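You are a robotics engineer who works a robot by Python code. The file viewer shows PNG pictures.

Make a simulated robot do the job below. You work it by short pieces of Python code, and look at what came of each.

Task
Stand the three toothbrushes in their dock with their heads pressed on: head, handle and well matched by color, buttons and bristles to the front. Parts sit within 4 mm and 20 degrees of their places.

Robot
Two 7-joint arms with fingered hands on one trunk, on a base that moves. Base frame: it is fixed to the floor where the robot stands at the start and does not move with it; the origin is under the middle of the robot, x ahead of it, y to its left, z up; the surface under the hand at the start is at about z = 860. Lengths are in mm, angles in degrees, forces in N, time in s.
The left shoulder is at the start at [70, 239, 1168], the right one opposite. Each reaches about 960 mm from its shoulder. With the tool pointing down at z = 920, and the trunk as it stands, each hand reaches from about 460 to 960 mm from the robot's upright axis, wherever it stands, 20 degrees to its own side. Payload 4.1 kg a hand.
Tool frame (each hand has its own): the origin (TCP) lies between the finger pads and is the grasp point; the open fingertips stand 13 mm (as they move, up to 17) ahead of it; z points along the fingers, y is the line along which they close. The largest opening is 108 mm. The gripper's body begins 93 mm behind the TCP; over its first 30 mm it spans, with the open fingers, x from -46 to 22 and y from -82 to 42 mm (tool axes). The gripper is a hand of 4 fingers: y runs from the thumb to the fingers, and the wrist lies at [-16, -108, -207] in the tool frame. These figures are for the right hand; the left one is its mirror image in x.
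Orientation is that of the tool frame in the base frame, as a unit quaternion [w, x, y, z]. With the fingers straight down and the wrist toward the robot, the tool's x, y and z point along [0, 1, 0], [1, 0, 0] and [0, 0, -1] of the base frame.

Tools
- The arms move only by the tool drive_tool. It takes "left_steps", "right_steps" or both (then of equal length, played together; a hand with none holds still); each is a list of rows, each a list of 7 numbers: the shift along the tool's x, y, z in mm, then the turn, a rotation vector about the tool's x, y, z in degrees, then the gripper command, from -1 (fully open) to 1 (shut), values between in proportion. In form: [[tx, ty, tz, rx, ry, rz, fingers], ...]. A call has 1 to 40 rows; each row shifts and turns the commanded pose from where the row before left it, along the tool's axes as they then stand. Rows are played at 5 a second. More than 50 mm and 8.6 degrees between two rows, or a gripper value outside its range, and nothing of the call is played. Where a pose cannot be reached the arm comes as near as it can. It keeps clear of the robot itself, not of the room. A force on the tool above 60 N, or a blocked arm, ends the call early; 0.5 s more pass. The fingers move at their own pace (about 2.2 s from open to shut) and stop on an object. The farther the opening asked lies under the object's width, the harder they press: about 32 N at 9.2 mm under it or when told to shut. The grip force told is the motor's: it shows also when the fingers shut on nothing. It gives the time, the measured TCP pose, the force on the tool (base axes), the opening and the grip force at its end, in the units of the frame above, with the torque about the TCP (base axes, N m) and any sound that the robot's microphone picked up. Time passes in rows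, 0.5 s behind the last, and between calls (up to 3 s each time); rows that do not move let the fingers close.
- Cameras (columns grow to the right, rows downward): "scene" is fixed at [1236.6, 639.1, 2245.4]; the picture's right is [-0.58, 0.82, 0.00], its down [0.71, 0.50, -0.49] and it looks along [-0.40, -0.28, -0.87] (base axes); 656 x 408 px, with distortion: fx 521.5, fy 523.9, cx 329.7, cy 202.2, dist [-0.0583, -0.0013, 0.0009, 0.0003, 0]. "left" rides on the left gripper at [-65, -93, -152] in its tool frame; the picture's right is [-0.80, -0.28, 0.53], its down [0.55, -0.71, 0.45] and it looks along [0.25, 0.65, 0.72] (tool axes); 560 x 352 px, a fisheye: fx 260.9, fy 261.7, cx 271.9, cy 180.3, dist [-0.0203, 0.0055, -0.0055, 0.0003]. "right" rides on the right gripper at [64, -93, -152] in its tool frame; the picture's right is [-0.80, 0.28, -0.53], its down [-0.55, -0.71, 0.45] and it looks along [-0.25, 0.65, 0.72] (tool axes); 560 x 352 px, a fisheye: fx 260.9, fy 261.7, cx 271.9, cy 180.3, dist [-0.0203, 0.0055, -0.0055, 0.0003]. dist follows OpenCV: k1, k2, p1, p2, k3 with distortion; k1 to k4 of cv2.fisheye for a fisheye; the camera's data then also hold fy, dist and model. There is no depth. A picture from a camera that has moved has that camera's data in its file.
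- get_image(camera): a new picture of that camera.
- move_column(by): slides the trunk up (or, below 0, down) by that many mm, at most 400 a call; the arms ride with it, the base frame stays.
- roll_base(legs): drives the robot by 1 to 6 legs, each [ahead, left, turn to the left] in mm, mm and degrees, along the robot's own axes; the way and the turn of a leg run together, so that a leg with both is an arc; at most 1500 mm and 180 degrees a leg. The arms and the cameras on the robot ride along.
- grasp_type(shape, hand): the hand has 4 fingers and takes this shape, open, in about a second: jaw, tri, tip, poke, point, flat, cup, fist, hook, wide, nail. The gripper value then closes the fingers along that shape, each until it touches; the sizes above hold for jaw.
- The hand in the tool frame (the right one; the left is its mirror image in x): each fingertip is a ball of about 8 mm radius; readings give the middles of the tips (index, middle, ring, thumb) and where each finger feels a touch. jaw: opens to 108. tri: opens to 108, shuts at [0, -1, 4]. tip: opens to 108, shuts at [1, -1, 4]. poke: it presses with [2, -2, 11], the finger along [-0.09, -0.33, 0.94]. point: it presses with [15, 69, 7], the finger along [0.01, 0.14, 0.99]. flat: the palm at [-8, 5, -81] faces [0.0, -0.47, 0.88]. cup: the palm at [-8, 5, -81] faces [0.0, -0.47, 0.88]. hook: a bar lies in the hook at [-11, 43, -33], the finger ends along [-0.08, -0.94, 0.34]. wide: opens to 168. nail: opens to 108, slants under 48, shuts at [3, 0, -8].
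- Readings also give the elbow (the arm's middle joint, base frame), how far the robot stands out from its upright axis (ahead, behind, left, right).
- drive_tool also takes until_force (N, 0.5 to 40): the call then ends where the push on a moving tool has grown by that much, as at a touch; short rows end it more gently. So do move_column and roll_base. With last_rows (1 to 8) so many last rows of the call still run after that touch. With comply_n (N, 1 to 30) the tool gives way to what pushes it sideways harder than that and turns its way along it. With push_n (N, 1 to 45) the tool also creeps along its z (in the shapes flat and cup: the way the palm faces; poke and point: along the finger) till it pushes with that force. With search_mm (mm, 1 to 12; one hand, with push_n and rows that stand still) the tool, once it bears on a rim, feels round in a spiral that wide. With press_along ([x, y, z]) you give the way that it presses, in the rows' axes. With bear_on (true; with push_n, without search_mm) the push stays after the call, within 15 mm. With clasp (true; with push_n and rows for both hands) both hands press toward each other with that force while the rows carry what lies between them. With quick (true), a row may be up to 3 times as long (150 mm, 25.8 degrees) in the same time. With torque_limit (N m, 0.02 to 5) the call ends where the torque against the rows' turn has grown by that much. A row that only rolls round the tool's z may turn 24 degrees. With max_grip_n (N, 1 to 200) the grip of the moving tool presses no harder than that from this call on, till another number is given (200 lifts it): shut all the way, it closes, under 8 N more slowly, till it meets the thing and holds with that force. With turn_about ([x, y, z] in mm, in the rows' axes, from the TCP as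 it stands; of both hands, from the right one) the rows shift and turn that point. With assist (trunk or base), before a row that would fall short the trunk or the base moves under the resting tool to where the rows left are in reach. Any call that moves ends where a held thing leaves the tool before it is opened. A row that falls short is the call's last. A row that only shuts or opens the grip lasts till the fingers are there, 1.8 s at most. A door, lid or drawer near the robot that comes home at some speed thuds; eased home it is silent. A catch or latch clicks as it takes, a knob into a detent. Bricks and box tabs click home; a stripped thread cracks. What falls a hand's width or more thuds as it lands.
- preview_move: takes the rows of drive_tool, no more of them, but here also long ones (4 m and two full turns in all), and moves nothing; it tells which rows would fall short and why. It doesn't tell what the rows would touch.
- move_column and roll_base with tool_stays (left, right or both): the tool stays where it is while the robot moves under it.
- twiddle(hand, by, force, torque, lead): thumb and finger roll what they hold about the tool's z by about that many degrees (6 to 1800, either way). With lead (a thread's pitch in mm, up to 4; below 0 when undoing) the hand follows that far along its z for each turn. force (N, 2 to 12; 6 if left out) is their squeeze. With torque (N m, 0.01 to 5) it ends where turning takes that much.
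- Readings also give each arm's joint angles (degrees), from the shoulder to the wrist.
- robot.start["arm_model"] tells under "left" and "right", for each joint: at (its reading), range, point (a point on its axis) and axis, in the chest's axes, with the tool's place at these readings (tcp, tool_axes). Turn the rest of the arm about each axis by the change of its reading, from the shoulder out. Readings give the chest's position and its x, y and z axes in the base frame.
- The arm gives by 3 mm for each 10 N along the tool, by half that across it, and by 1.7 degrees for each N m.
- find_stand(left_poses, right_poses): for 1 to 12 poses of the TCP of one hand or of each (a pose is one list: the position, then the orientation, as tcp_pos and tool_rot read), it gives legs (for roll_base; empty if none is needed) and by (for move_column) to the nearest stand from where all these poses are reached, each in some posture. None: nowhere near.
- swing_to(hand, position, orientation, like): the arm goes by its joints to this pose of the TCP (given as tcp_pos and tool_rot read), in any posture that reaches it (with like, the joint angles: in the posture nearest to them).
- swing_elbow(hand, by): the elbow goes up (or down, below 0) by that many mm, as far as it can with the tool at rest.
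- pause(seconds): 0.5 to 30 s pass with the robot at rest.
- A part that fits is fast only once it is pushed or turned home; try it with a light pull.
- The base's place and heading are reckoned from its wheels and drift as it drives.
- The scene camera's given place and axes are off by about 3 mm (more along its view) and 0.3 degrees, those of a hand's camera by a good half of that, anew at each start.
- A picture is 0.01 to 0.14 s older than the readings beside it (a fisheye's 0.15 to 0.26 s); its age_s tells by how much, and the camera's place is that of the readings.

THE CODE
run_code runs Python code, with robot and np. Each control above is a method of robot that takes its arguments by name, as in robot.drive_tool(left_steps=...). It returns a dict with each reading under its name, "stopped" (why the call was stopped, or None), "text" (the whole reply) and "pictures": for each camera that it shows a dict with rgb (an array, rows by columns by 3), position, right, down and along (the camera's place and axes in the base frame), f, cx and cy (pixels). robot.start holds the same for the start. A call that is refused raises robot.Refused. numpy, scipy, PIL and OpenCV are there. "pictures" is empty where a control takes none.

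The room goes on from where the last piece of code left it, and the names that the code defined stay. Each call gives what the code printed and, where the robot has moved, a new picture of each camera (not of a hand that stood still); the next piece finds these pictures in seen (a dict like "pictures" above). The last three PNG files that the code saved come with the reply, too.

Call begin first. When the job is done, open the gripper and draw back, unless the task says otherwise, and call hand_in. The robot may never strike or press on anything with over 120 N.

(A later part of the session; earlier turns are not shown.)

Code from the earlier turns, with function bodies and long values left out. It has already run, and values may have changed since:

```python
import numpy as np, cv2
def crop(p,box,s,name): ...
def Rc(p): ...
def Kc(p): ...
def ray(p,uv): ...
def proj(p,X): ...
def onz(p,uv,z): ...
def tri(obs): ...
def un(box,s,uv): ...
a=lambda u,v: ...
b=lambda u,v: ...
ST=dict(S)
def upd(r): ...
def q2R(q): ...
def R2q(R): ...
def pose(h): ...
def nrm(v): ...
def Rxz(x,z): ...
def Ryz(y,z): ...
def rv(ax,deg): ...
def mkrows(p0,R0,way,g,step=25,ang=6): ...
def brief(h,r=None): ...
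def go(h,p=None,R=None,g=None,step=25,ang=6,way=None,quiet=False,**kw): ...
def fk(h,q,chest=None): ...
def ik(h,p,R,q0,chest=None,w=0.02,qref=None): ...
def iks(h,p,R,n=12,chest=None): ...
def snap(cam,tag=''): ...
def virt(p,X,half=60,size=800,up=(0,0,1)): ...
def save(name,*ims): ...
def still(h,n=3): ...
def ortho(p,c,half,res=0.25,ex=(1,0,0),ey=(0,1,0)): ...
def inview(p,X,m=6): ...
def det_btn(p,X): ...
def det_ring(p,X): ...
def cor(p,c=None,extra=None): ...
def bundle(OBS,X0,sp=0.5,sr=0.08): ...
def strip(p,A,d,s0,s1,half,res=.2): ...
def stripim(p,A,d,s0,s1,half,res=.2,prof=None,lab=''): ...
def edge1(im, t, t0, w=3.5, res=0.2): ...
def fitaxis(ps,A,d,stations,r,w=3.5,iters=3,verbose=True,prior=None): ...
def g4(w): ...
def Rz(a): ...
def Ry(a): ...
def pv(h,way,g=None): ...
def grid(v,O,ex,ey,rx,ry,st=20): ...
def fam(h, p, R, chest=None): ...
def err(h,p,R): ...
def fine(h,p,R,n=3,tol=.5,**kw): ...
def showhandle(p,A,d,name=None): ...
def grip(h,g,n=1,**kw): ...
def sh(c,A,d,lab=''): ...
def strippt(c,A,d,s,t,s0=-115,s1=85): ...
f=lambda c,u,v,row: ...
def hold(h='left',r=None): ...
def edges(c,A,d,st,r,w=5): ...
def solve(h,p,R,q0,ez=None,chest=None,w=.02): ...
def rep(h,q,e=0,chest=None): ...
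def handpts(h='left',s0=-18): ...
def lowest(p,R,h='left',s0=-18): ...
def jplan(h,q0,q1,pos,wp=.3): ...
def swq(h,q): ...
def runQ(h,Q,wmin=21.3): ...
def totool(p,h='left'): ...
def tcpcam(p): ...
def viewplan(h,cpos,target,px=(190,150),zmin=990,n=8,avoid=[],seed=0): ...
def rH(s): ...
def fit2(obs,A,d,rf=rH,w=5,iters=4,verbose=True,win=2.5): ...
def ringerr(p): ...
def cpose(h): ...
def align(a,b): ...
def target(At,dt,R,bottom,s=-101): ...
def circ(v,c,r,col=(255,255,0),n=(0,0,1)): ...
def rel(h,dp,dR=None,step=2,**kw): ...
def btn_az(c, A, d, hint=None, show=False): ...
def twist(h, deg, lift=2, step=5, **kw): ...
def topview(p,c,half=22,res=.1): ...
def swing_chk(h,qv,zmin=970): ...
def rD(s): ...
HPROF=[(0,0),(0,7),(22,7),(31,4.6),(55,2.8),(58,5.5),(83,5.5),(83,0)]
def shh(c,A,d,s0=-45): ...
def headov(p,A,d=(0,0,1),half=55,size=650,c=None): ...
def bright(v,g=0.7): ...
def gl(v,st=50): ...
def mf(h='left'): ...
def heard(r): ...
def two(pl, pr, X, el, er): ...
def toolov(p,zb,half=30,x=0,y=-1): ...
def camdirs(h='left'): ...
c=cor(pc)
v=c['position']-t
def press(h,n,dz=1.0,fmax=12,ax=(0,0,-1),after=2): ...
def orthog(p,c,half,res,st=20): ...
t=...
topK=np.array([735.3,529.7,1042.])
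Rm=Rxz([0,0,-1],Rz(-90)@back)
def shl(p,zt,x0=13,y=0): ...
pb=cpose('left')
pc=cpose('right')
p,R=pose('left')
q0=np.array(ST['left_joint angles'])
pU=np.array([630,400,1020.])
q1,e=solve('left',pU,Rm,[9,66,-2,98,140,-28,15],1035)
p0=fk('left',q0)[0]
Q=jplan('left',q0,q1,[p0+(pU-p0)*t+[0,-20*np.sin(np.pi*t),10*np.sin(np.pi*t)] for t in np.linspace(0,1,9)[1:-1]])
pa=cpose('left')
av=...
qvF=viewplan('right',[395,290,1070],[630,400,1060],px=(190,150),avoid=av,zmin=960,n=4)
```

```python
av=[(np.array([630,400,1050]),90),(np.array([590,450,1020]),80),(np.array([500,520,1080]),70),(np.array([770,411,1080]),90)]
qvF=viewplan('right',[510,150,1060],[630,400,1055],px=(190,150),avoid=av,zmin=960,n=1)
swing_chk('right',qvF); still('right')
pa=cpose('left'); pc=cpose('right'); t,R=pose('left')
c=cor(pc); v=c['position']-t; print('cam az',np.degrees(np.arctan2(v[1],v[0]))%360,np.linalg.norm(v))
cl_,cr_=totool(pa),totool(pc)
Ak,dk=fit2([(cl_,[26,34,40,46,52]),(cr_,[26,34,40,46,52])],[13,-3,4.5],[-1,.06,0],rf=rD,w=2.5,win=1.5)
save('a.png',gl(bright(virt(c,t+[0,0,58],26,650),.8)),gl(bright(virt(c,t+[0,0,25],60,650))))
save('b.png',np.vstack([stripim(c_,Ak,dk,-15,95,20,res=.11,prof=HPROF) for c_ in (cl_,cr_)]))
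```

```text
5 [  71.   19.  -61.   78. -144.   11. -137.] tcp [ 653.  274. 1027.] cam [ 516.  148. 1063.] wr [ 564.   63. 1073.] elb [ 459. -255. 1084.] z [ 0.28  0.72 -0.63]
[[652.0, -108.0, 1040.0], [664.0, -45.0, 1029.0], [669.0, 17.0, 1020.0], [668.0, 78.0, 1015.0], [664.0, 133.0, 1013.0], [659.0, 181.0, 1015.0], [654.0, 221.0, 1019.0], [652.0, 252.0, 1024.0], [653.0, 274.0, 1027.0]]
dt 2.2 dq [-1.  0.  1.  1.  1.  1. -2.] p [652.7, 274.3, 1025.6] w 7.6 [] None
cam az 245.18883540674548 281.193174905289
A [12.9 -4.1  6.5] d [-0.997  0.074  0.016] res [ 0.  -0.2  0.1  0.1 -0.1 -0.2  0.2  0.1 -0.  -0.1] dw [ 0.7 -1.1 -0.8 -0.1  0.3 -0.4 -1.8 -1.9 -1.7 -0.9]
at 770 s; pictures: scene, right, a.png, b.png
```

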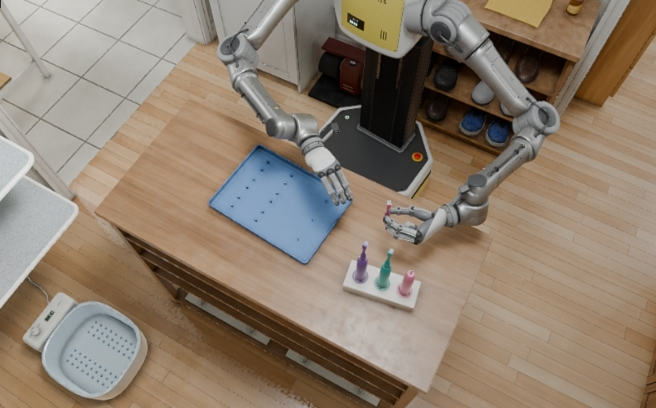

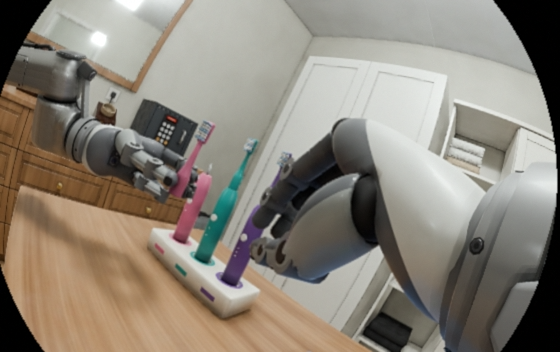

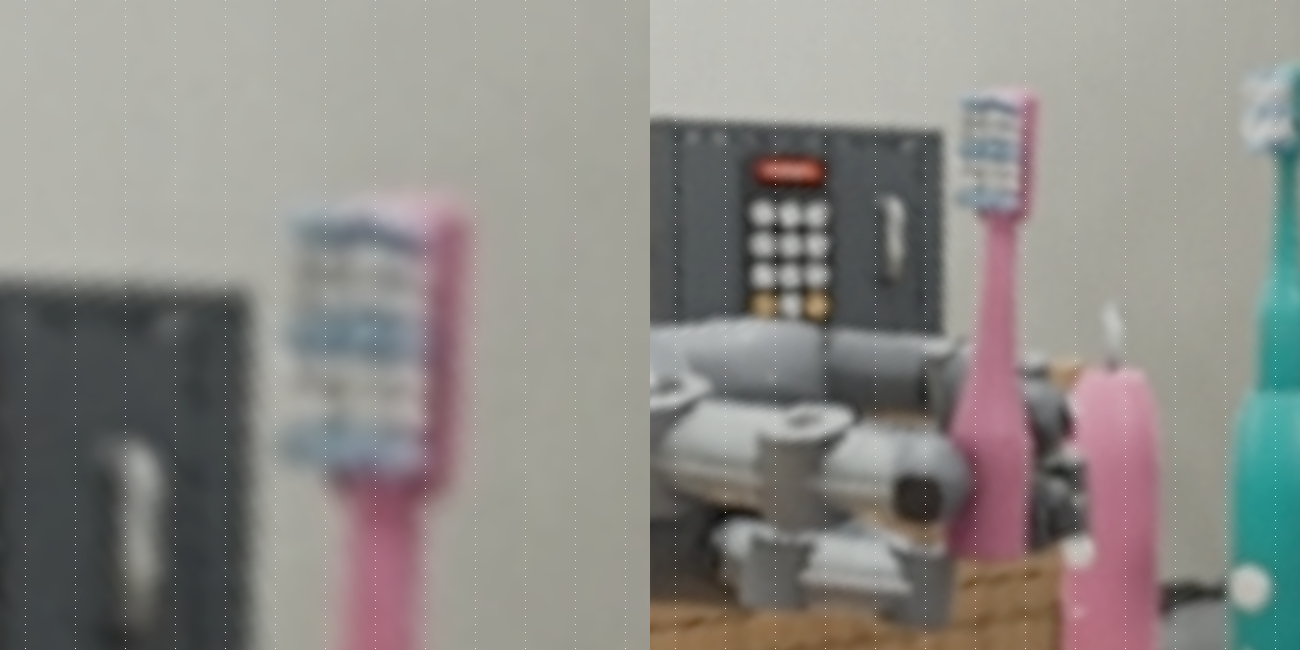

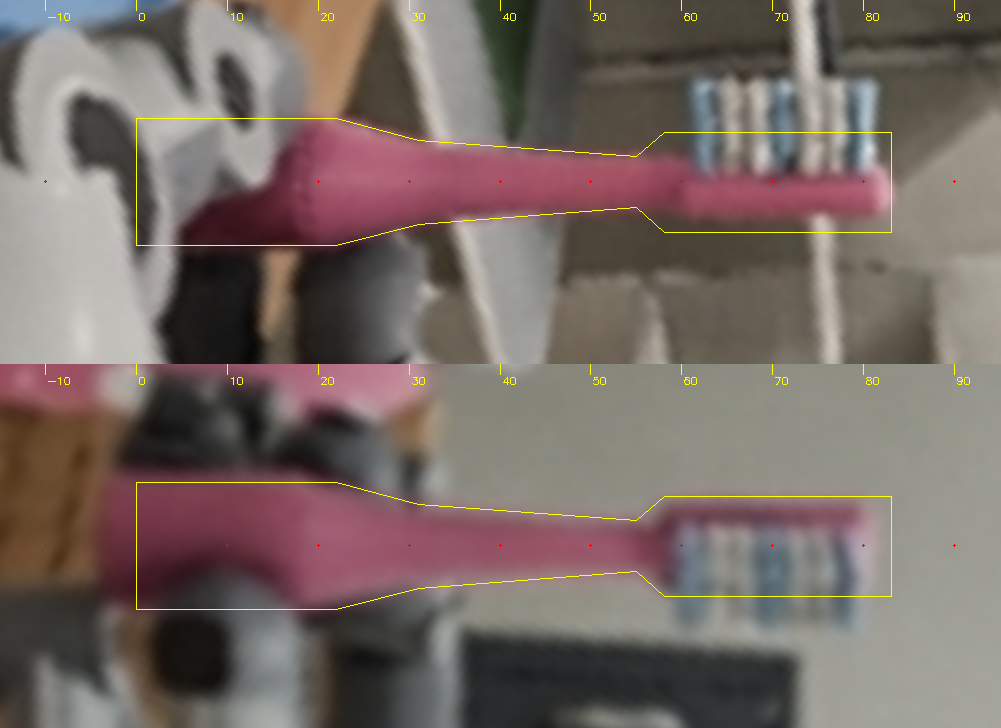

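```python
t,R=pose('left'); Rn=Rz(-3)@R; Rn=align(Rn@dk,[0,0,1])@Rn; mouthK=Ak-.5*dk
def tcp_for(m): return np.array(m)-Rn@mouthK
zt=nrm(Rn[:,2]*[1,1,0])
way=[([625,470,1055],Rn),([635,600,1068],Rn),(tcp_for(topK+[0,0,14]-65*zt),Rn),(tcp_for(topK+[0,0,14]-25*zt),Rn)]
pv('left',way+[(tcp_for(topK+[0,0,12]),Rn),(tcp_for(topK+[0,0,-22]),Rn)])
```

```text
left hand would fall short: row 9 (row 9: the arm is stretched; short by 19.0 mm and 0.0 degrees; another posture of the arm reaches the last pose; with assist the robot looks for a place from which the rows are in reach)
left fingertips at the last pose, as now bent (base frame): [[748.0, 536.0, 1044.0], [749.0, 535.0, 1026.0], [719.0, 605.0, 1005.0], [724.0, 531.0, 1033.0]]
at 770 s; pictures: scene
```

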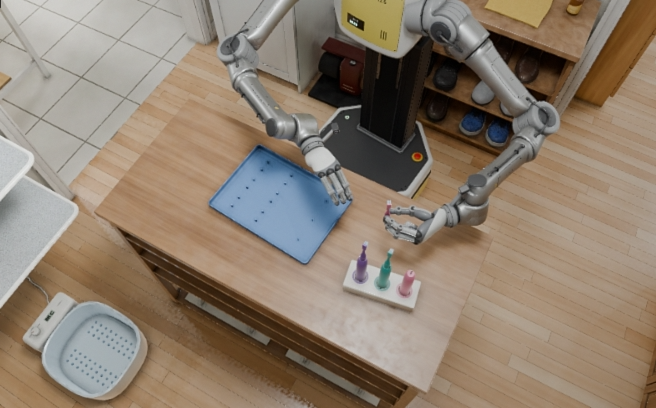

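```python
way=[([625,470,1070],Rn),([650,515,1085],Rn),(tcp_for(topK+[0,0,28]),Rn)]
pv('left',way+[(tcp_for(topK+[0,0,-22]),Rn),(tcp_for(topK+[0,0,90]),Rn)])
go('left',way=way,step=10); still('left'); hold()
qvK=viewplan('right',[580,190,1055],[735,530,1045],px=(190,150),avoid=[(np.array([770,411,1080]),90)],zmin=960,n=1)
swing_chk('right',qvK); still('right')
pb=cpose('left'); pc=cpose('right'); t,R=pose('left'); print(err('left',tcp_for(topK+[0,0,28]),Rn))
vl=virt(cor(pb),topK+[0,0,0],110,650); circ(vl,t+R@mouthK,7)
save('a.png',gl(bright(vl)),gl(bright(virt(cor(pc),topK+[0,0,35],75,650))))
```

```text
every row is in reach
left fingertips at the last pose, as now bent (base frame): [[748.0, 536.0, 1155.0], [748.0, 535.0, 1137.0], [718.0, 605.0, 1117.0], [723.0, 531.0, 1144.0]]
left t 776.5 stop None p [737.2, 537.5, 1084.2] F [-0.6, -0.5, 0.3] T [-0.03, -0.01, 0.01] w 6.6 gf 6.8 q [37.8, 58.3, 4.6, 49.5, 131.3, -65.5, 11.0]
   > left_touch: [[-9.0, 4.9, 5.4], [9.4, 4.0, 5.5], -, [-0.4, -8.7, 3.4]]
t 777.6 w 6.5 gf 7.3 tips [[-9.5, 10.9, 3.3], [9.5, 9.8, 4.8], [27.2, -5.4, -71.0], [0.0, -15.3, 4.0]] ['left_touch: [[-8.6, 5.5, 4.7], [8.9, 3.9, 5.7], -, [0.0, -8.6, 4.6]]'] ['left_mean force: [-0.01, 0.09, -0.1]'] None
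13 [  83.   18.  -66.   71. -150.    7. -158.] tcp [ 708.  288. 1079.] cam [ 567.  162. 1066.] wr [ 596.   88. 1123.] elb [ 474. -222. 1159.] z [ 0.63  0.56 -0.54]
[[649.0, 272.0, 1030.0], [656.0, 274.0, 1034.0], [664.0, 277.0, 1038.0], [671.0, 279.0, 1044.0], [678.0, 281.0, 1050.0], [686.0, 283.0, 1056.0], [693.0, 285.0, 1063.0], [701.0, 287.0, 1070.0], [708.0, 288.0, 1079.0]]
dt 1.2 dq [-0.  1.  1.  2. -1.  1.  1.] p [708.5, 288.2, 1079.1] w 7.6 [] None
(array([ 1.4,  0.9, -0.1]), array([ 0.57,  0.05, -0.14]))
at 780 s; pictures: scene, right, left, a.png
```

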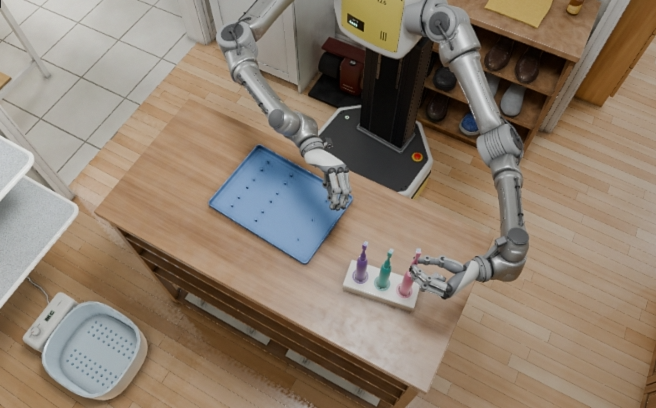

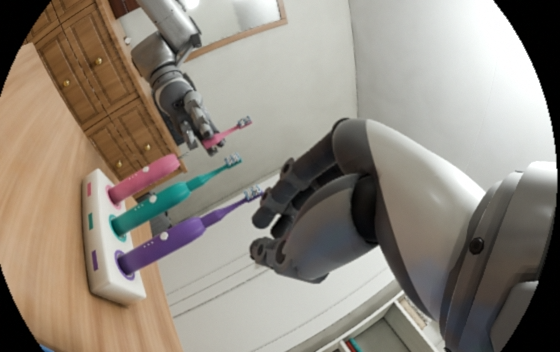

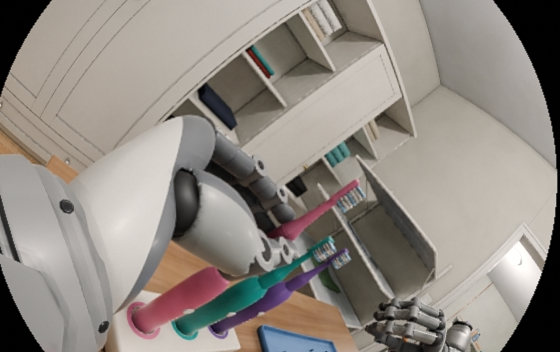

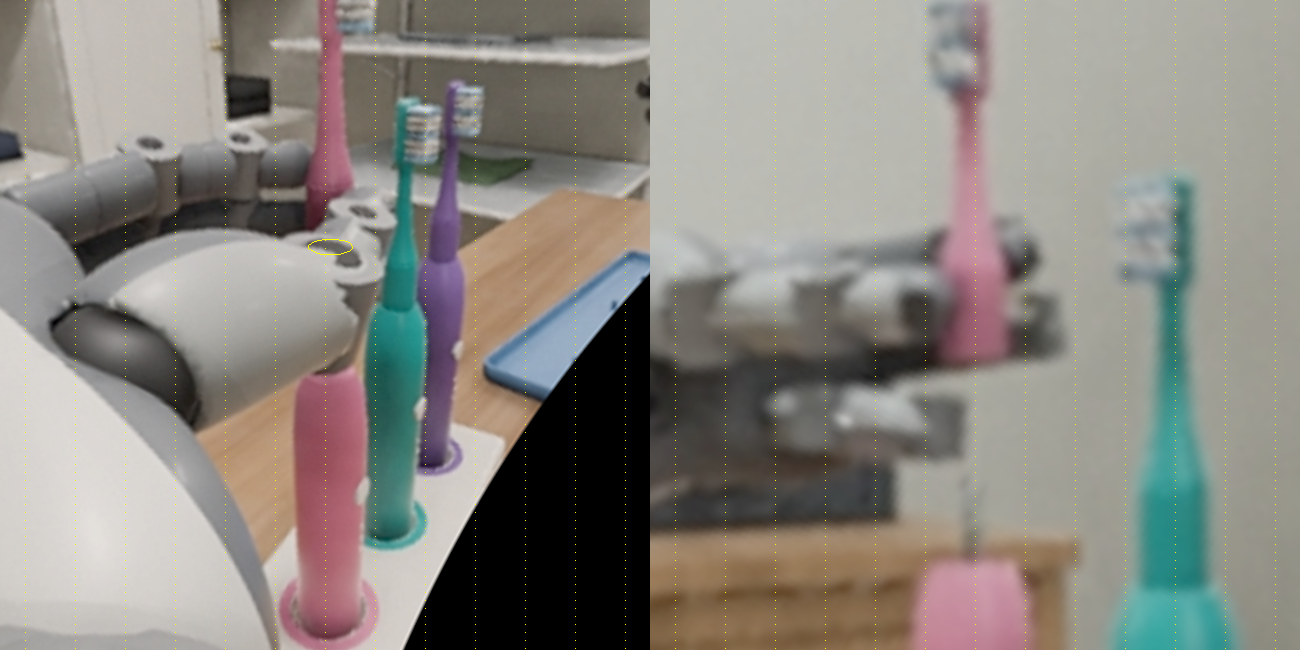

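```python
def lat(c,X,zs,rs,w=3):
    # lateral offsets (positive = to the right in an upright view) of a vertical body near the line through X
    A=np.array([X[0],X[1],0.]); im,s,t_,n=strip(c,A,[0,0,1],min(zs)-4,max(zs)+4,max(rs)+w+4); o=[]
    sg=np.sign(n@np.cross(A+[0,0,np.mean(zs)]-c['position'],[0,0,1]))
    for z,r_ in zip(zs,rs):
        col=im[:,np.abs(s-z)<1.5].mean(1); m=0
        for it in range(2):
            a,b=edge1(col,t_,m-r_,w),edge1(col,t_,m+r_,w); m=(a+b)/2
        o.append(round(float(sg*m),2))
    return o
def offs(pb,pc):
    t,R=pb['L']; zm=(t+R@mouthK)[2]; ss=[26,32,38,44,50]; out=[]
    for p in (pb,pc):
        c=cor(p); h=lat(c,topK,[zm+s for s in ss],[rD(s) for s in ss],2.5); b=lat(c,topK,[940,960,985,995,1005],[14,14,14,14,13.4])
        print('head',h,'handle',b)
    print('mouth z',zm)
offs(pb,pc)
rel('left',[0,0,-22],step=4,until_force=3); still('left')
pb=cpose('left'); pc=cpose('right'); offs(pb,pc)
save('a.png',gl(bright(virt(cor(pb),topK+[0,0,-20],90,650))),gl(bright(virt(cor(pc),topK+[0,0,0],26,650))))
```

```text
head [1.16, 1.76, 1.74, 1.72, 1.61] handle [2.65, 2.62, 2.58, 2.54, 2.54]
head [-1.06, -0.77, -1.16, -1.26, -1.48] handle [-0.51, -1.11, -0.9, -0.93, -0.79]
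mouth z 1070.1850745280944
left t 781.7 stop None p [736.7, 537.5, 1062.4] F [-0.9, 0.2, 0.6] T [-0.03, 0.02, -0.03] w 5.8 gf 7.2 q [37.9, 57.1, 4.1, 46.4, 132.1, -66.7, 7.6]
   > left_touch: [[-8.5, 5.3, 4.8], [8.2, 5.6, 3.6], -, [0.4, -9.1, 4.5]]
head [-0.4, 0.22, 0.29, 0.3, 0.33] handle [2.02, 1.32, 1.44, 1.53, 1.09]
head [-0.32, -0.08, -0.43, -0.75, -0.84] handle [-0.52, -0.96, -0.94, -0.86, -0.76]
mouth z 1048.0244462636927
at 783 s; pictures: scene, left, a.png
```

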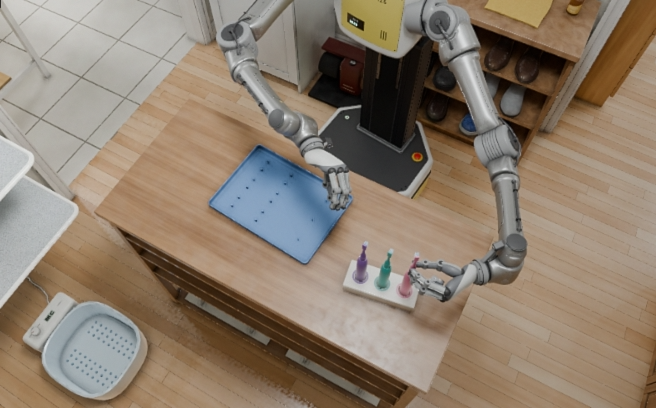

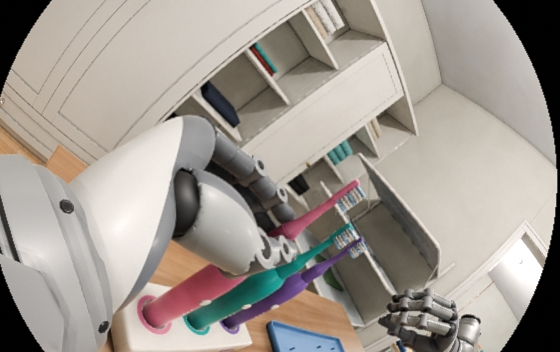

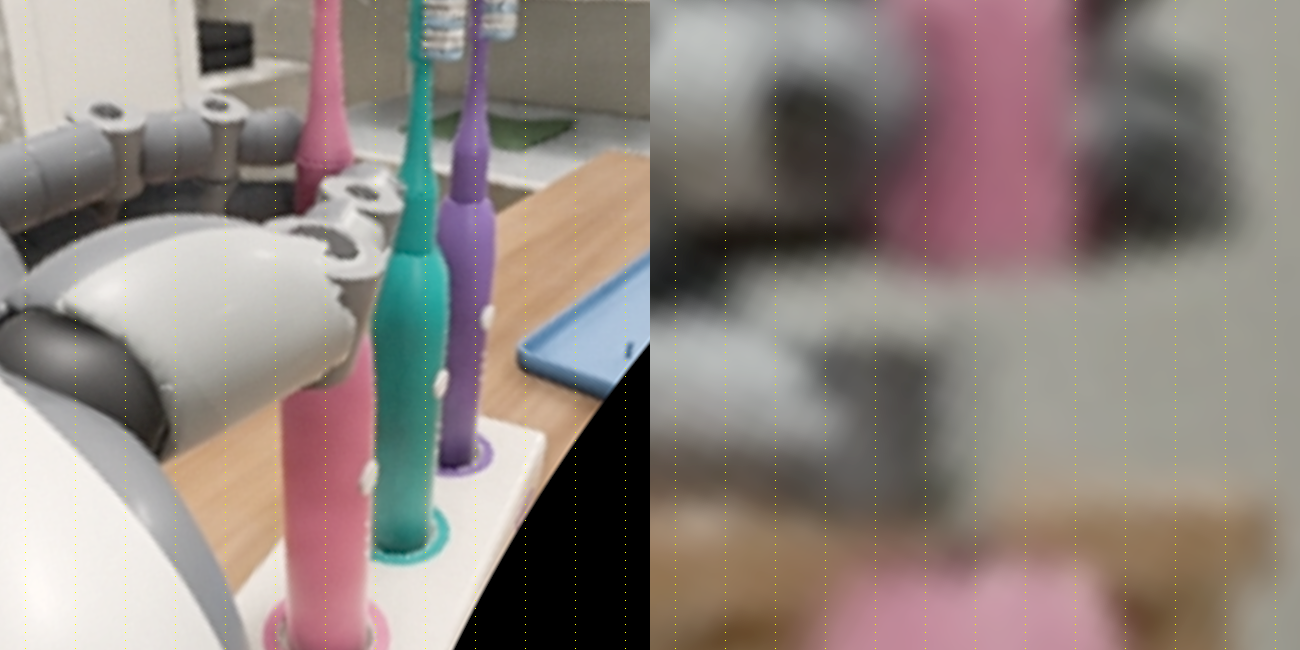

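```python
dd=two(pb,pc,topK,1.0,-1.1); print(dd)
rel('left',dd+np.array([0,0,-1]))
brief('left')
pb=cpose('left'); pc=cpose('right')
print(offs(pb,pc))
```

```text
[-1.27  -0.123  0.   ]
left t 783.5 stop None p [736.5, 538.2, 1061.7] F [-0.1, 0.3, -0.3] T [-0.02, 0.0, 0.04] w 6.5 gf 6.9 q [37.7, 57.1, 4.2, 46.5, 132.1, -66.7, 7.6]
   > left_touch: [[-9.0, 4.8, 4.9], [7.9, 4.6, 3.7], -, [-0.2, -8.6, 3.8]]
left t 783.5 stop None p [736.5, 538.2, 1061.7] F [-0.1, 0.3, -0.3] T [-0.02, 0.0, 0.04] w 6.5 gf 6.9 q [37.7, 57.1, 4.2, 46.5, 132.1, -66.7, 7.6]
   > left_touch: [[-9.0, 4.8, 4.9], [7.9, 4.6, 3.7], -, [-0.2, -8.6, 3.8]]
head [2.24, 2.87, 2.83, 2.93, 3.08] handle [3.05, 3.72, 3.84, 4.15, 2.22]
head [-0.74, -0.71, -1.05, -1.25, -1.37] handle [-0.65, -0.94, -0.96, -0.8, -0.69]
mouth z 1046.8646384336382
None
at 783 s; pictures: scene
```

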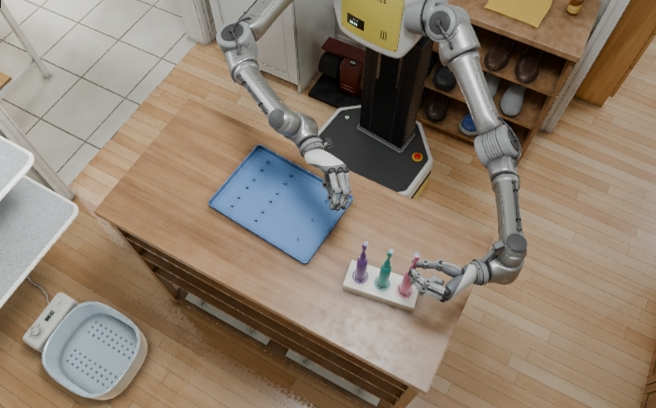

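```python
v1=virt(cor(pb),topK+np.array([0,0,10]),45,600); v2=virt(cor(pc),topK+np.array([0,0,10]),45,600)
save('a.png',v1,v2)
save('b.png',pb,pc)
```

```text
at 783 s; pictures: a.png, b.png
```

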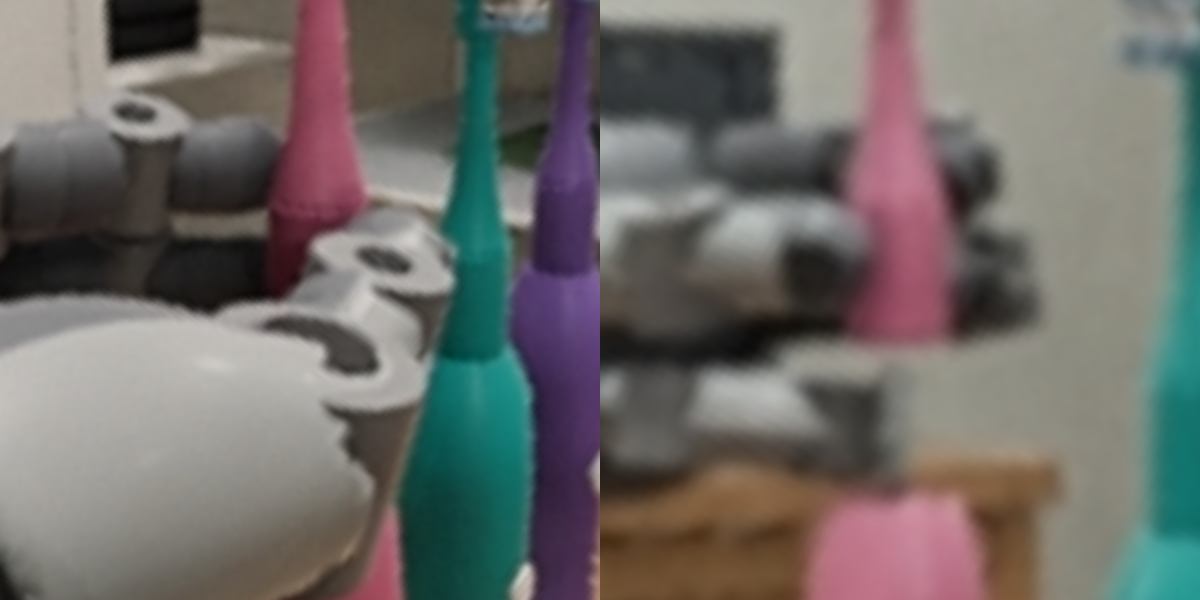

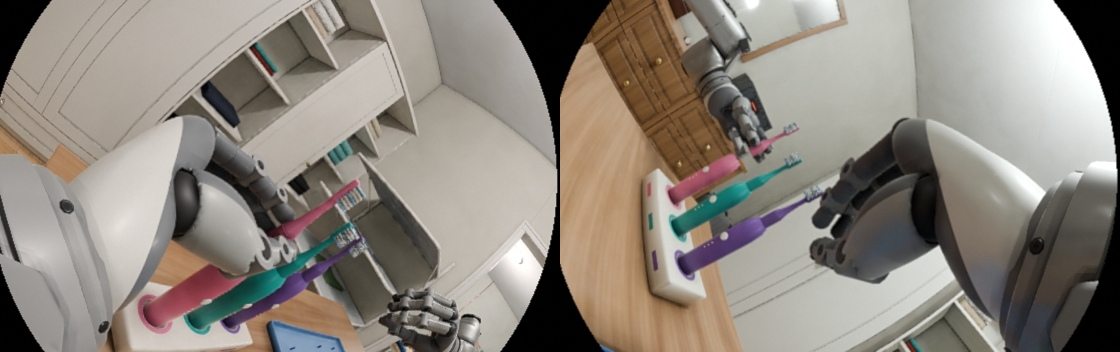

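```python
r=still('left',1)
t,R=pose('left'); print(t,R.round(3))
ft=np.array(r['left_fingertips']); print(ft)
for f in ft: print((t+R@f).round(1), np.linalg.norm((t+R@f-topK)[:2]).round(1))
print(mouthK, (t+R@mouthK).round(1))
v2=virt(cor(pc),topK+np.array([0,0,-5]),30,700)
save('a.png',bright(v2['rgb']) if False else v2)
```

```text
[ 736.5  538.3 1061.8] [[ 0.079  0.971  0.224]
 [-0.005  0.225 -0.974]
 [-0.997  0.076  0.023]]
[[ -9.5  10.9   3.3]
 [  8.3  10.4   5.1]
 [ 27.2  -5.4 -71. ]
 [  0.  -15.3   2.5]]
[ 747.1  537.6 1072.2] 14.2
[ 748.4  535.6 1054.4] 14.4
[ 717.5  606.1 1032.7] 78.5
[ 722.2  532.4 1060.7] 13.4
[13.44  -4.133  6.467] [ 735.   531.  1048.2]
at 784 s; pictures: scene, a.png
```

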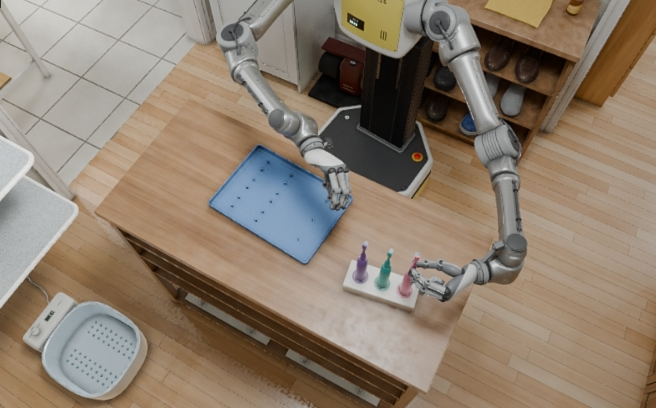

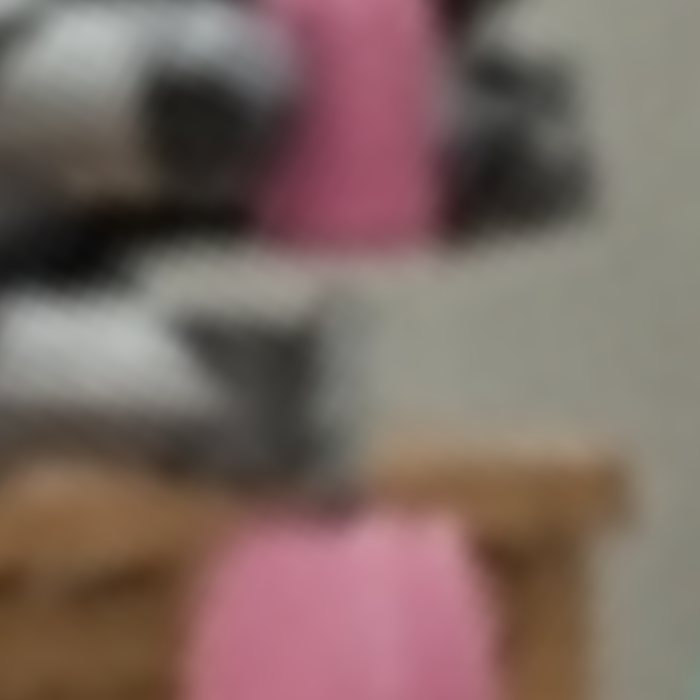

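```python
r=rel('left',[-0.4,0,-13],step=1,until_force=3.5)
pb=cpose('left'); pc=cpose('right')
offs(pb,pc)
v1=virt(cor(pb),topK+np.array([0,0,10]),45,600); v2=virt(cor(pc),topK+np.array([0,0,10]),45,600)
save('a.png',v1,v2)
```

```text
left t 787.7 stop stopped in row 14 (left hand): the force on the tool changed by as much as was asked; the commanded pose now lies on the row's line, as far along as the tool got p [737.0, 536.1, 1051.3] F [0.4, 0.9, 0.5] T [-0.02, -0.02, 0.02] w 7.0 gf 6.9 q [37.9, 56.2, 4.6, 45.0, 131.6, -67.5, 6.3]
   > left_touch: [[-9.3, 5.8, 5.2], [9.1, 5.2, 4.8], -, [1.1, -9.0, 3.5]]
head [0.56, 1.06, 0.91, 0.83, 0.58] handle [2.37, 2.13, 3.13, 1.55, 2.05]
head [-0.02, 0.24, 0.28, -0.13, -0.12] handle [-0.23, -0.61, -0.62, -0.46, -0.04]
mouth z 1035.7148940129093
at 788 s; pictures: scene, left, a.png
```

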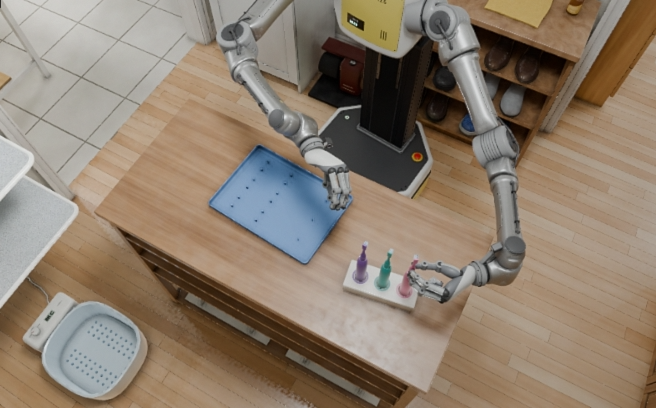

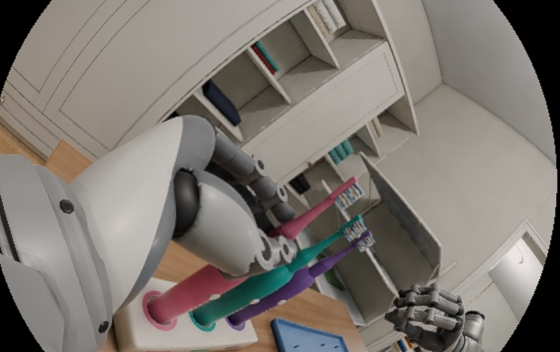

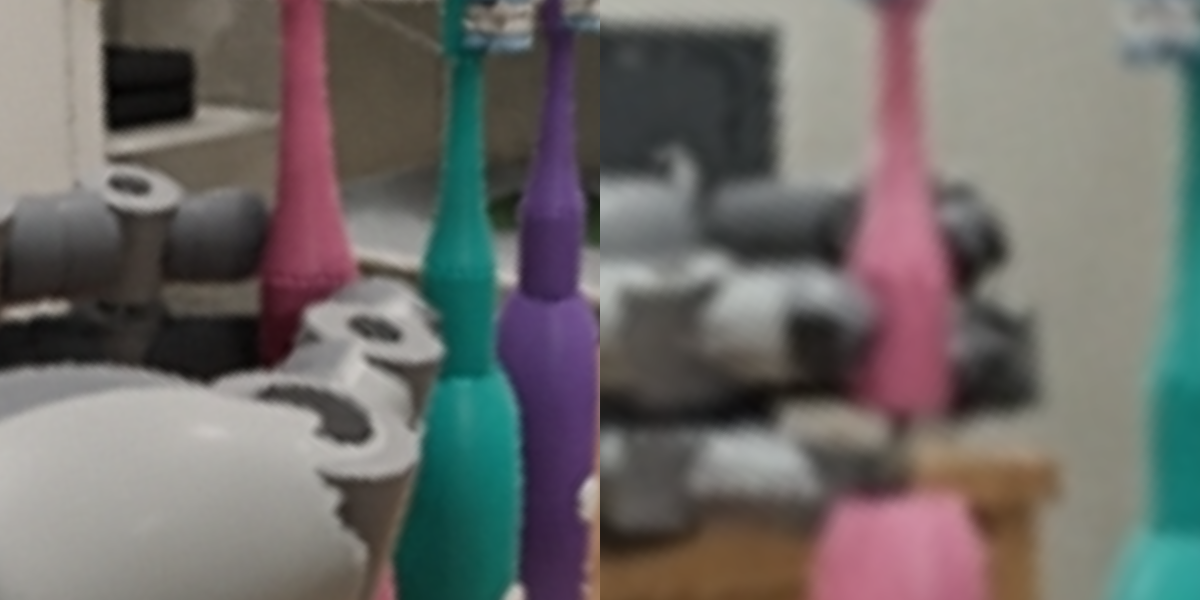

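```python
X=np.array([topK[0],topK[1],1108.])
v1=virt(cor(pb),X,22,600); v2=virt(cor(pc),X,22,600)
for p in (pb,pc):
    d=cor(p)['position']-X; print(d.round(0), np.degrees(np.arctan2(d[1],d[0])))
save('a.png',v1,v2)
t,R=pose('left')
for a in (-3,-6,-9):
    m=np.array([topK[0],topK[1],t[2]]); 
    print(a); pv('left',[(m+Rz(a)@(t-m),Rz(a)@R),(m+Rz(a)@(t-m)-[0,0,16],Rz(a)@R)])
```

```text
[-131.  133.   -4.] 134.49846759450455
[-171. -369.  -43.] -114.8989984961292
-3
every row is in reach
left fingertips at the last pose, as now bent (base frame): [[747.0, 535.0, 1045.0], [748.0, 534.0, 1025.0], [721.0, 606.0, 1005.0], [722.0, 531.0, 1033.0]]
-6
left hand would fall short: row 2 (row 2: the arm is stretched; short by 6.0 mm and 0.0 degrees; the last pose is in reach with the trunk moved by -50.0 mm; with assist the robot looks for a place from which the rows are in reach)
left fingertips at the last pose, as now bent (base frame): [[747.0, 534.0, 1045.0], [748.0, 533.0, 1025.0], [725.0, 607.0, 1005.0], [722.0, 532.0, 1033.0]]
-9
left hand would fall short: row 2 (row 2: the arm is stretched; short by 0.0 mm and 4.0 degrees; the last pose is in reach with the trunk moved by -100.0 mm; with assist the robot looks for a place from which the rows are in reach)
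left fingertips at the last pose, as now bent (base frame): [[747.0, 534.0, 1045.0], [748.0, 533.0, 1025.0], [729.0, 607.0, 1005.0], [722.0, 533.0, 1033.0]]
at 788 s; pictures: scene, a.png
```

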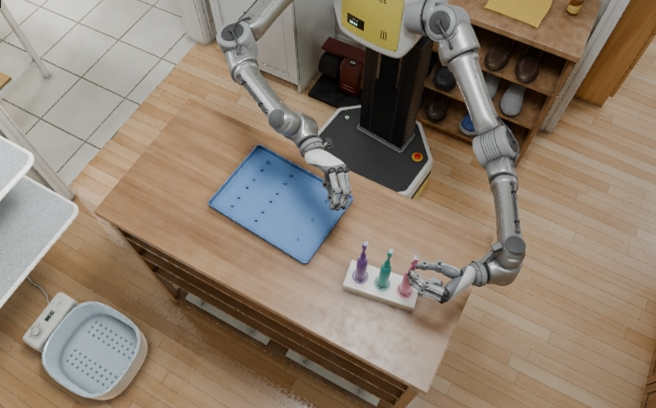

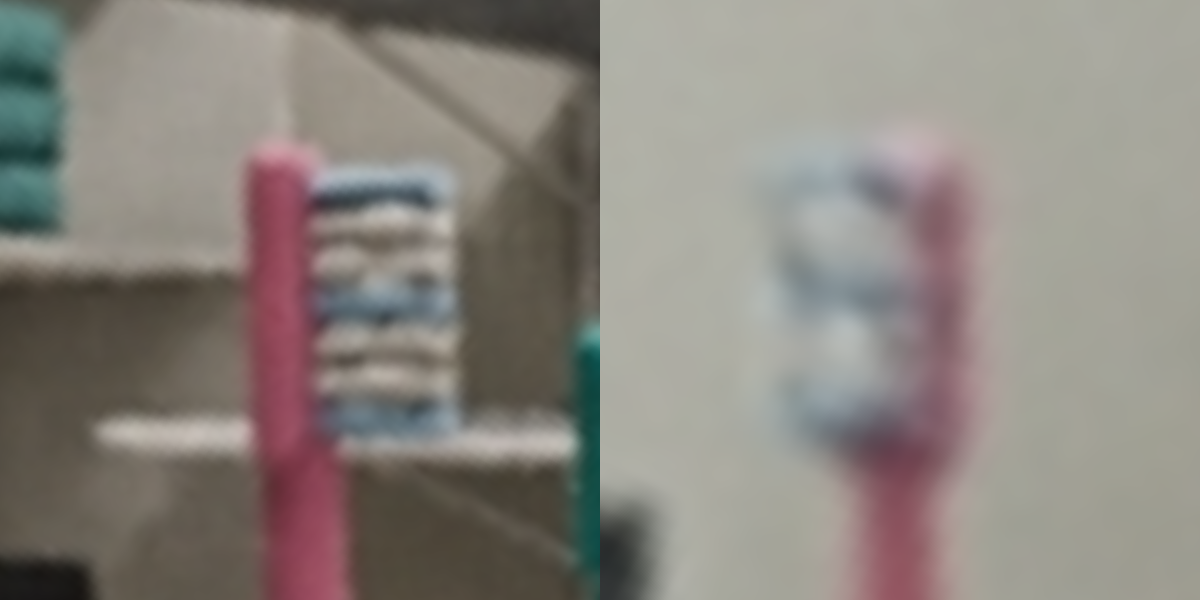

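```python
t,R=pose('left'); m=t+R@mouthK
go('left',m+Rz(-3)@(t-m),Rz(-3)@R,step=1,ang=1)
grip('left',1,3,max_grip_n=15)
press('left',6,1.0,5)
pb=cpose('left'); pc=cpose('right')
offs(pb,pc)
v1=virt(cor(pb),topK+np.array([0,0,0]),45,600); v2=virt(cor(pc),topK+np.array([0,0,0]),45,600)
save('a.png',v1,v2)
```

```text
left t 788.9 stop None p [736.9, 536.4, 1049.4] F [0.2, 1.4, 2.3] T [0.0, 0.01, 0.0] w 7.0 gf 6.7 q [44.4, 55.3, 4.8, 34.1, 129.2, -75.9, 2.6]
   > left_touch: [[-9.2, 5.6, 5.2], [9.3, 4.4, 5.2], -, [1.0, -9.7, 4.2]]
left t 789.5 stop None p [736.7, 536.6, 1049.6] F [-0.6, -0.3, 2.4] T [-0.03, 0.01, -0.04] w 6.5 gf 14.8 q [44.4, 55.4, 4.8, 34.2, 129.2, -75.8, 2.6]
   > left_mean force: [0.04, 0.12, 1.62]
   > left_touch: [[-8.0, 5.5, 5.2], [8.9, 4.1, 4.8], -, [1.5, -9.7, 3.8]]
   > right_mean force: [0.07, -0.01, -0.28]
[[-8.3, 11.2, 4.0], [8.9, 9.7, 4.9], [27.1, -5.2, -69.9], [0.4, -14.8, 2.3]]
0 z 1049.3 F [ 0.08 -0.72  2.59] w 6.6 [] None
1 z 1048.9 F [-0.06 -0.21  2.7 ] w 6.6 [] None
2 z 1046.1 F [-0.17 -0.07  2.34] w 6.9 [] None
3 z 1045.2 F [-0.26  0.07  2.31] w 6.9 [] None
4 z 1044.0 F [-0.05  0.07  2.91] w 6.9 [] None
5 z 1044.0 F [-0.24 -0.26  2.7 ] w 6.9 [] None
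head [-0.11, 0.49, 0.22, 0.17, 0.04] handle [2.03, 1.64, 1.4, 2.15, 1.98]
head [-0.12, 0.17, 0.17, 0.23, 0.22] handle [-0.1, -0.58, -0.55, -0.69, -0.14]
mouth z 1030.7389746839378
at 797 s; pictures: scene, left, a.png
```

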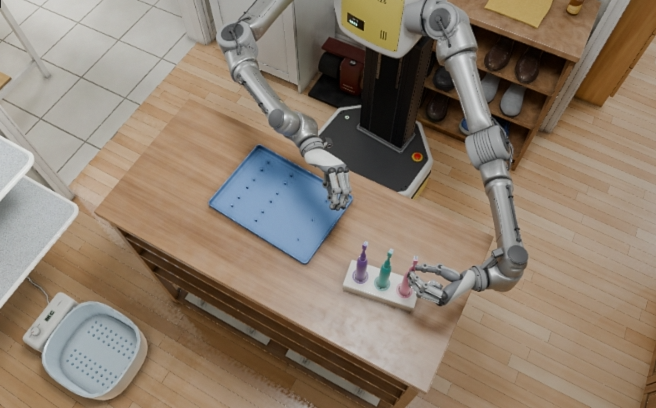

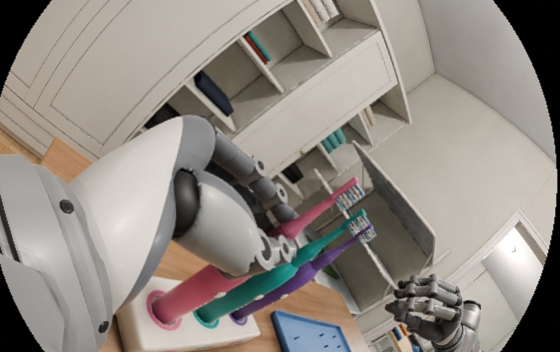

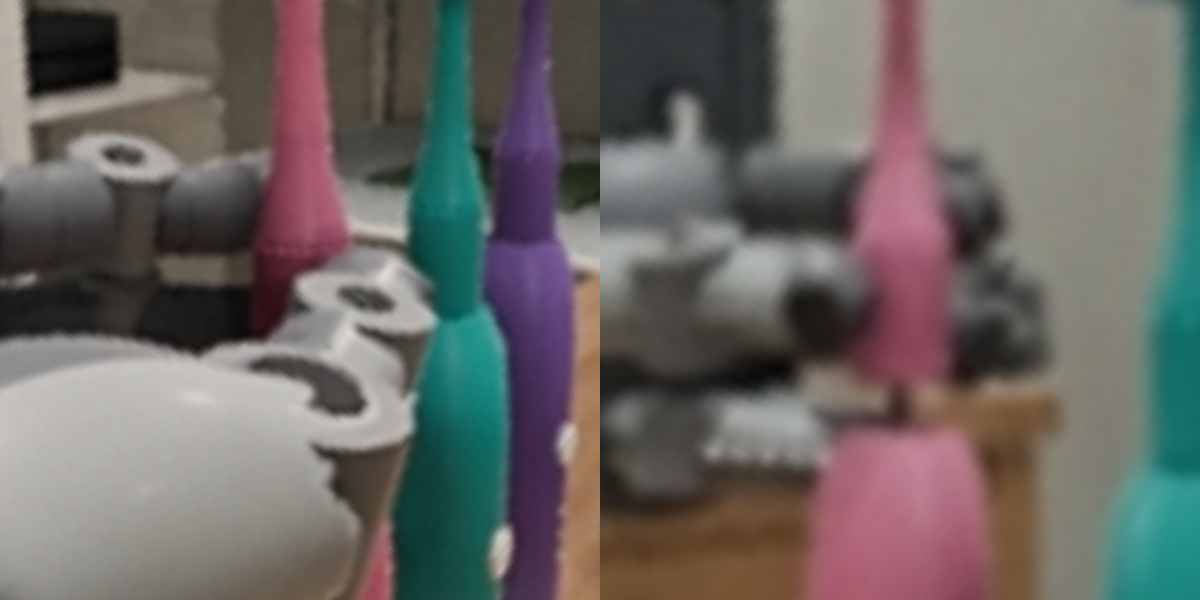

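```python
press('left',16,1.0,14)
pb=cpose('left'); pc=cpose('right')
offs(pb,pc)
v1=virt(cor(pb),topK+np.array([0,0,0]),45,600); v2=virt(cor(pc),topK+np.array([0,0,0]),45,600)
save('a.png',v1,v2)
```

```text
0 z 1043.7 F [-0.04 -0.12  4.84] w 6.8 [] None
1 z 1044.4 F [-0.29 -0.08  5.99] w 7.0 [] None
2 z 1043.9 F [-0.24 -0.15  6.87] w 7.6 [] None
3 z 1041.8 F [0.16 0.12 6.81] w 6.7 [] None
4 z 1041.6 F [ 0.23 -0.05  6.94] w 6.5 [] None
5 z 1042.0 F [-0.17  0.33  9.25] w 6.9 [] None
6 z 1041.1 F [-0.14 -0.15  9.6 ] w 7.1 [] None
7 z 1038.1 F [-0.1  -0.6   7.85] w 7.1 [] None
8 z 1037.4 F [-0.04 -0.42  7.95] w 7.0 ['heard: snap'] None
9 z 1036.5 F [-0.37 -0.33  8.71] w 7.0 [] None
10 z 1036.0 F [-0.59  0.13 11.92] w 7.0 [] None
head [0.79, 1.34, 1.22, 0.96, 0.88] handle [2.5, 2.34, 2.75, 1.4, 2.0]
head [0.09, 0.71, 0.56, 0.48, 0.56] handle [0.18, 0.21, 0.05, 0.16, 0.47]
mouth z 1022.366613961091
at 812 s; pictures: scene, left, a.png
```

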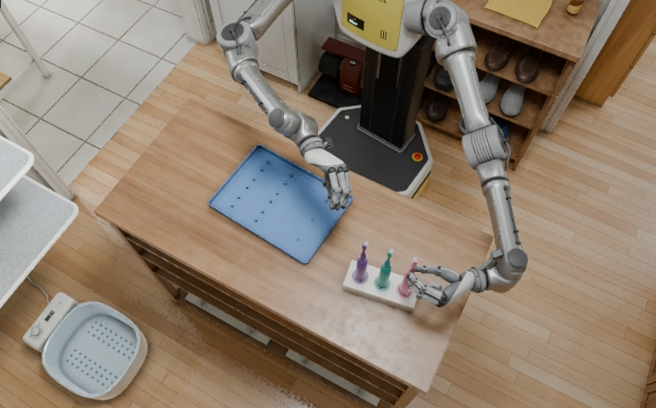

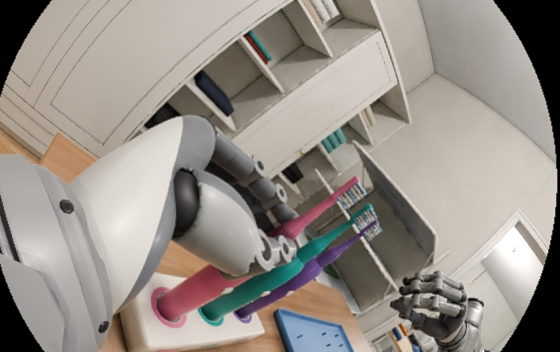

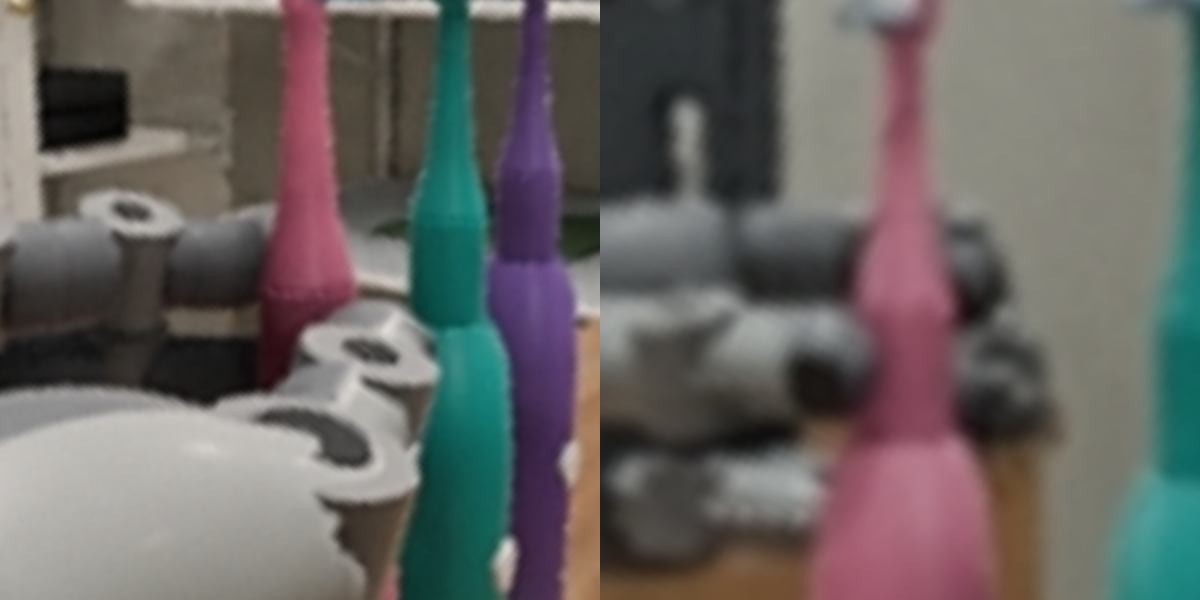

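```python
rel('left',[0,0,2],step=1); still('left',3)
grip('left',g4(30),3); grip('left',g4(64),4)
t,R=pose('left')
pv('left',[(t+[0,0,110],R)])
pv('left',[(t+[-25,15,0],R),(t+[-25,15,110],R)])
pc=cpose('right'); pb=cpose('left')
v1=virt(cor(pb),topK+np.array([0,0,0]),70,600); v2=virt(cor(pc),topK+np.array([0,0,0]),70,600)
save('a.png',v1,v2)
```

```text
left t 812.5 stop None p [737.0, 538.0, 1036.7] F [-0.1, -1.1, 5.8] T [-0.02, -0.05, 0.0] w 7.0 gf 15.0 q [46.9, 54.4, 5.9, 27.9, 127.1, -78.7, -0.7]
   > left_touch: [[-8.8, 6.5, 5.7], [8.8, 4.7, 3.8], -, [0.0, -9.2, 3.6]]
left t 816.4 stop None p [737.3, 537.7, 1037.8] F [0.5, -0.2, 0.4] T [0.0, -0.03, -0.02] w 29.4 gf 0.0 q [46.6, 54.4, 5.8, 28.7, 127.2, -78.3, -0.2]
   > left_mean force: [0.07, 0.08, 0.57]
   > right_mean force: [0.01, 0.0, 0.0]
[[-10.1, 22.9, 4.0], [9.9, 21.8, 3.3], [27.3, -7.3, -60.2], [0.7, -23.2, 3.3]]
left t 818.3 stop None p [737.3, 537.7, 1037.8] F [0.4, 0.0, 0.9] T [0.01, -0.03, -0.03] w 64.1 gf 0.1 q [46.6, 54.4, 5.8, 28.7, 127.2, -78.3, -0.2]
   > left_mean force: [-0.13, -0.03, -0.13]
   > right_mean force: [0.04, 0.0, -0.23]
[[-10.0, 39.1, 4.1], [9.2, 38.6, 4.1], [27.3, -7.3, -60.2], [4.7, -40.0, 3.3]]
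every row is in reach
left fingertips at the last pose, as now bent (base frame): [[774.0, 539.0, 1158.0], [776.0, 539.0, 1138.0], [720.0, 594.0, 1116.0], [697.0, 526.0, 1138.0]]
every row is in reach
left fingertips at the last pose, as now bent (base frame): [[749.0, 554.0, 1158.0], [750.0, 554.0, 1138.0], [695.0, 609.0, 1116.0], [672.0, 541.0, 1138.0]]
at 818 s; pictures: scene, left, a.png
```

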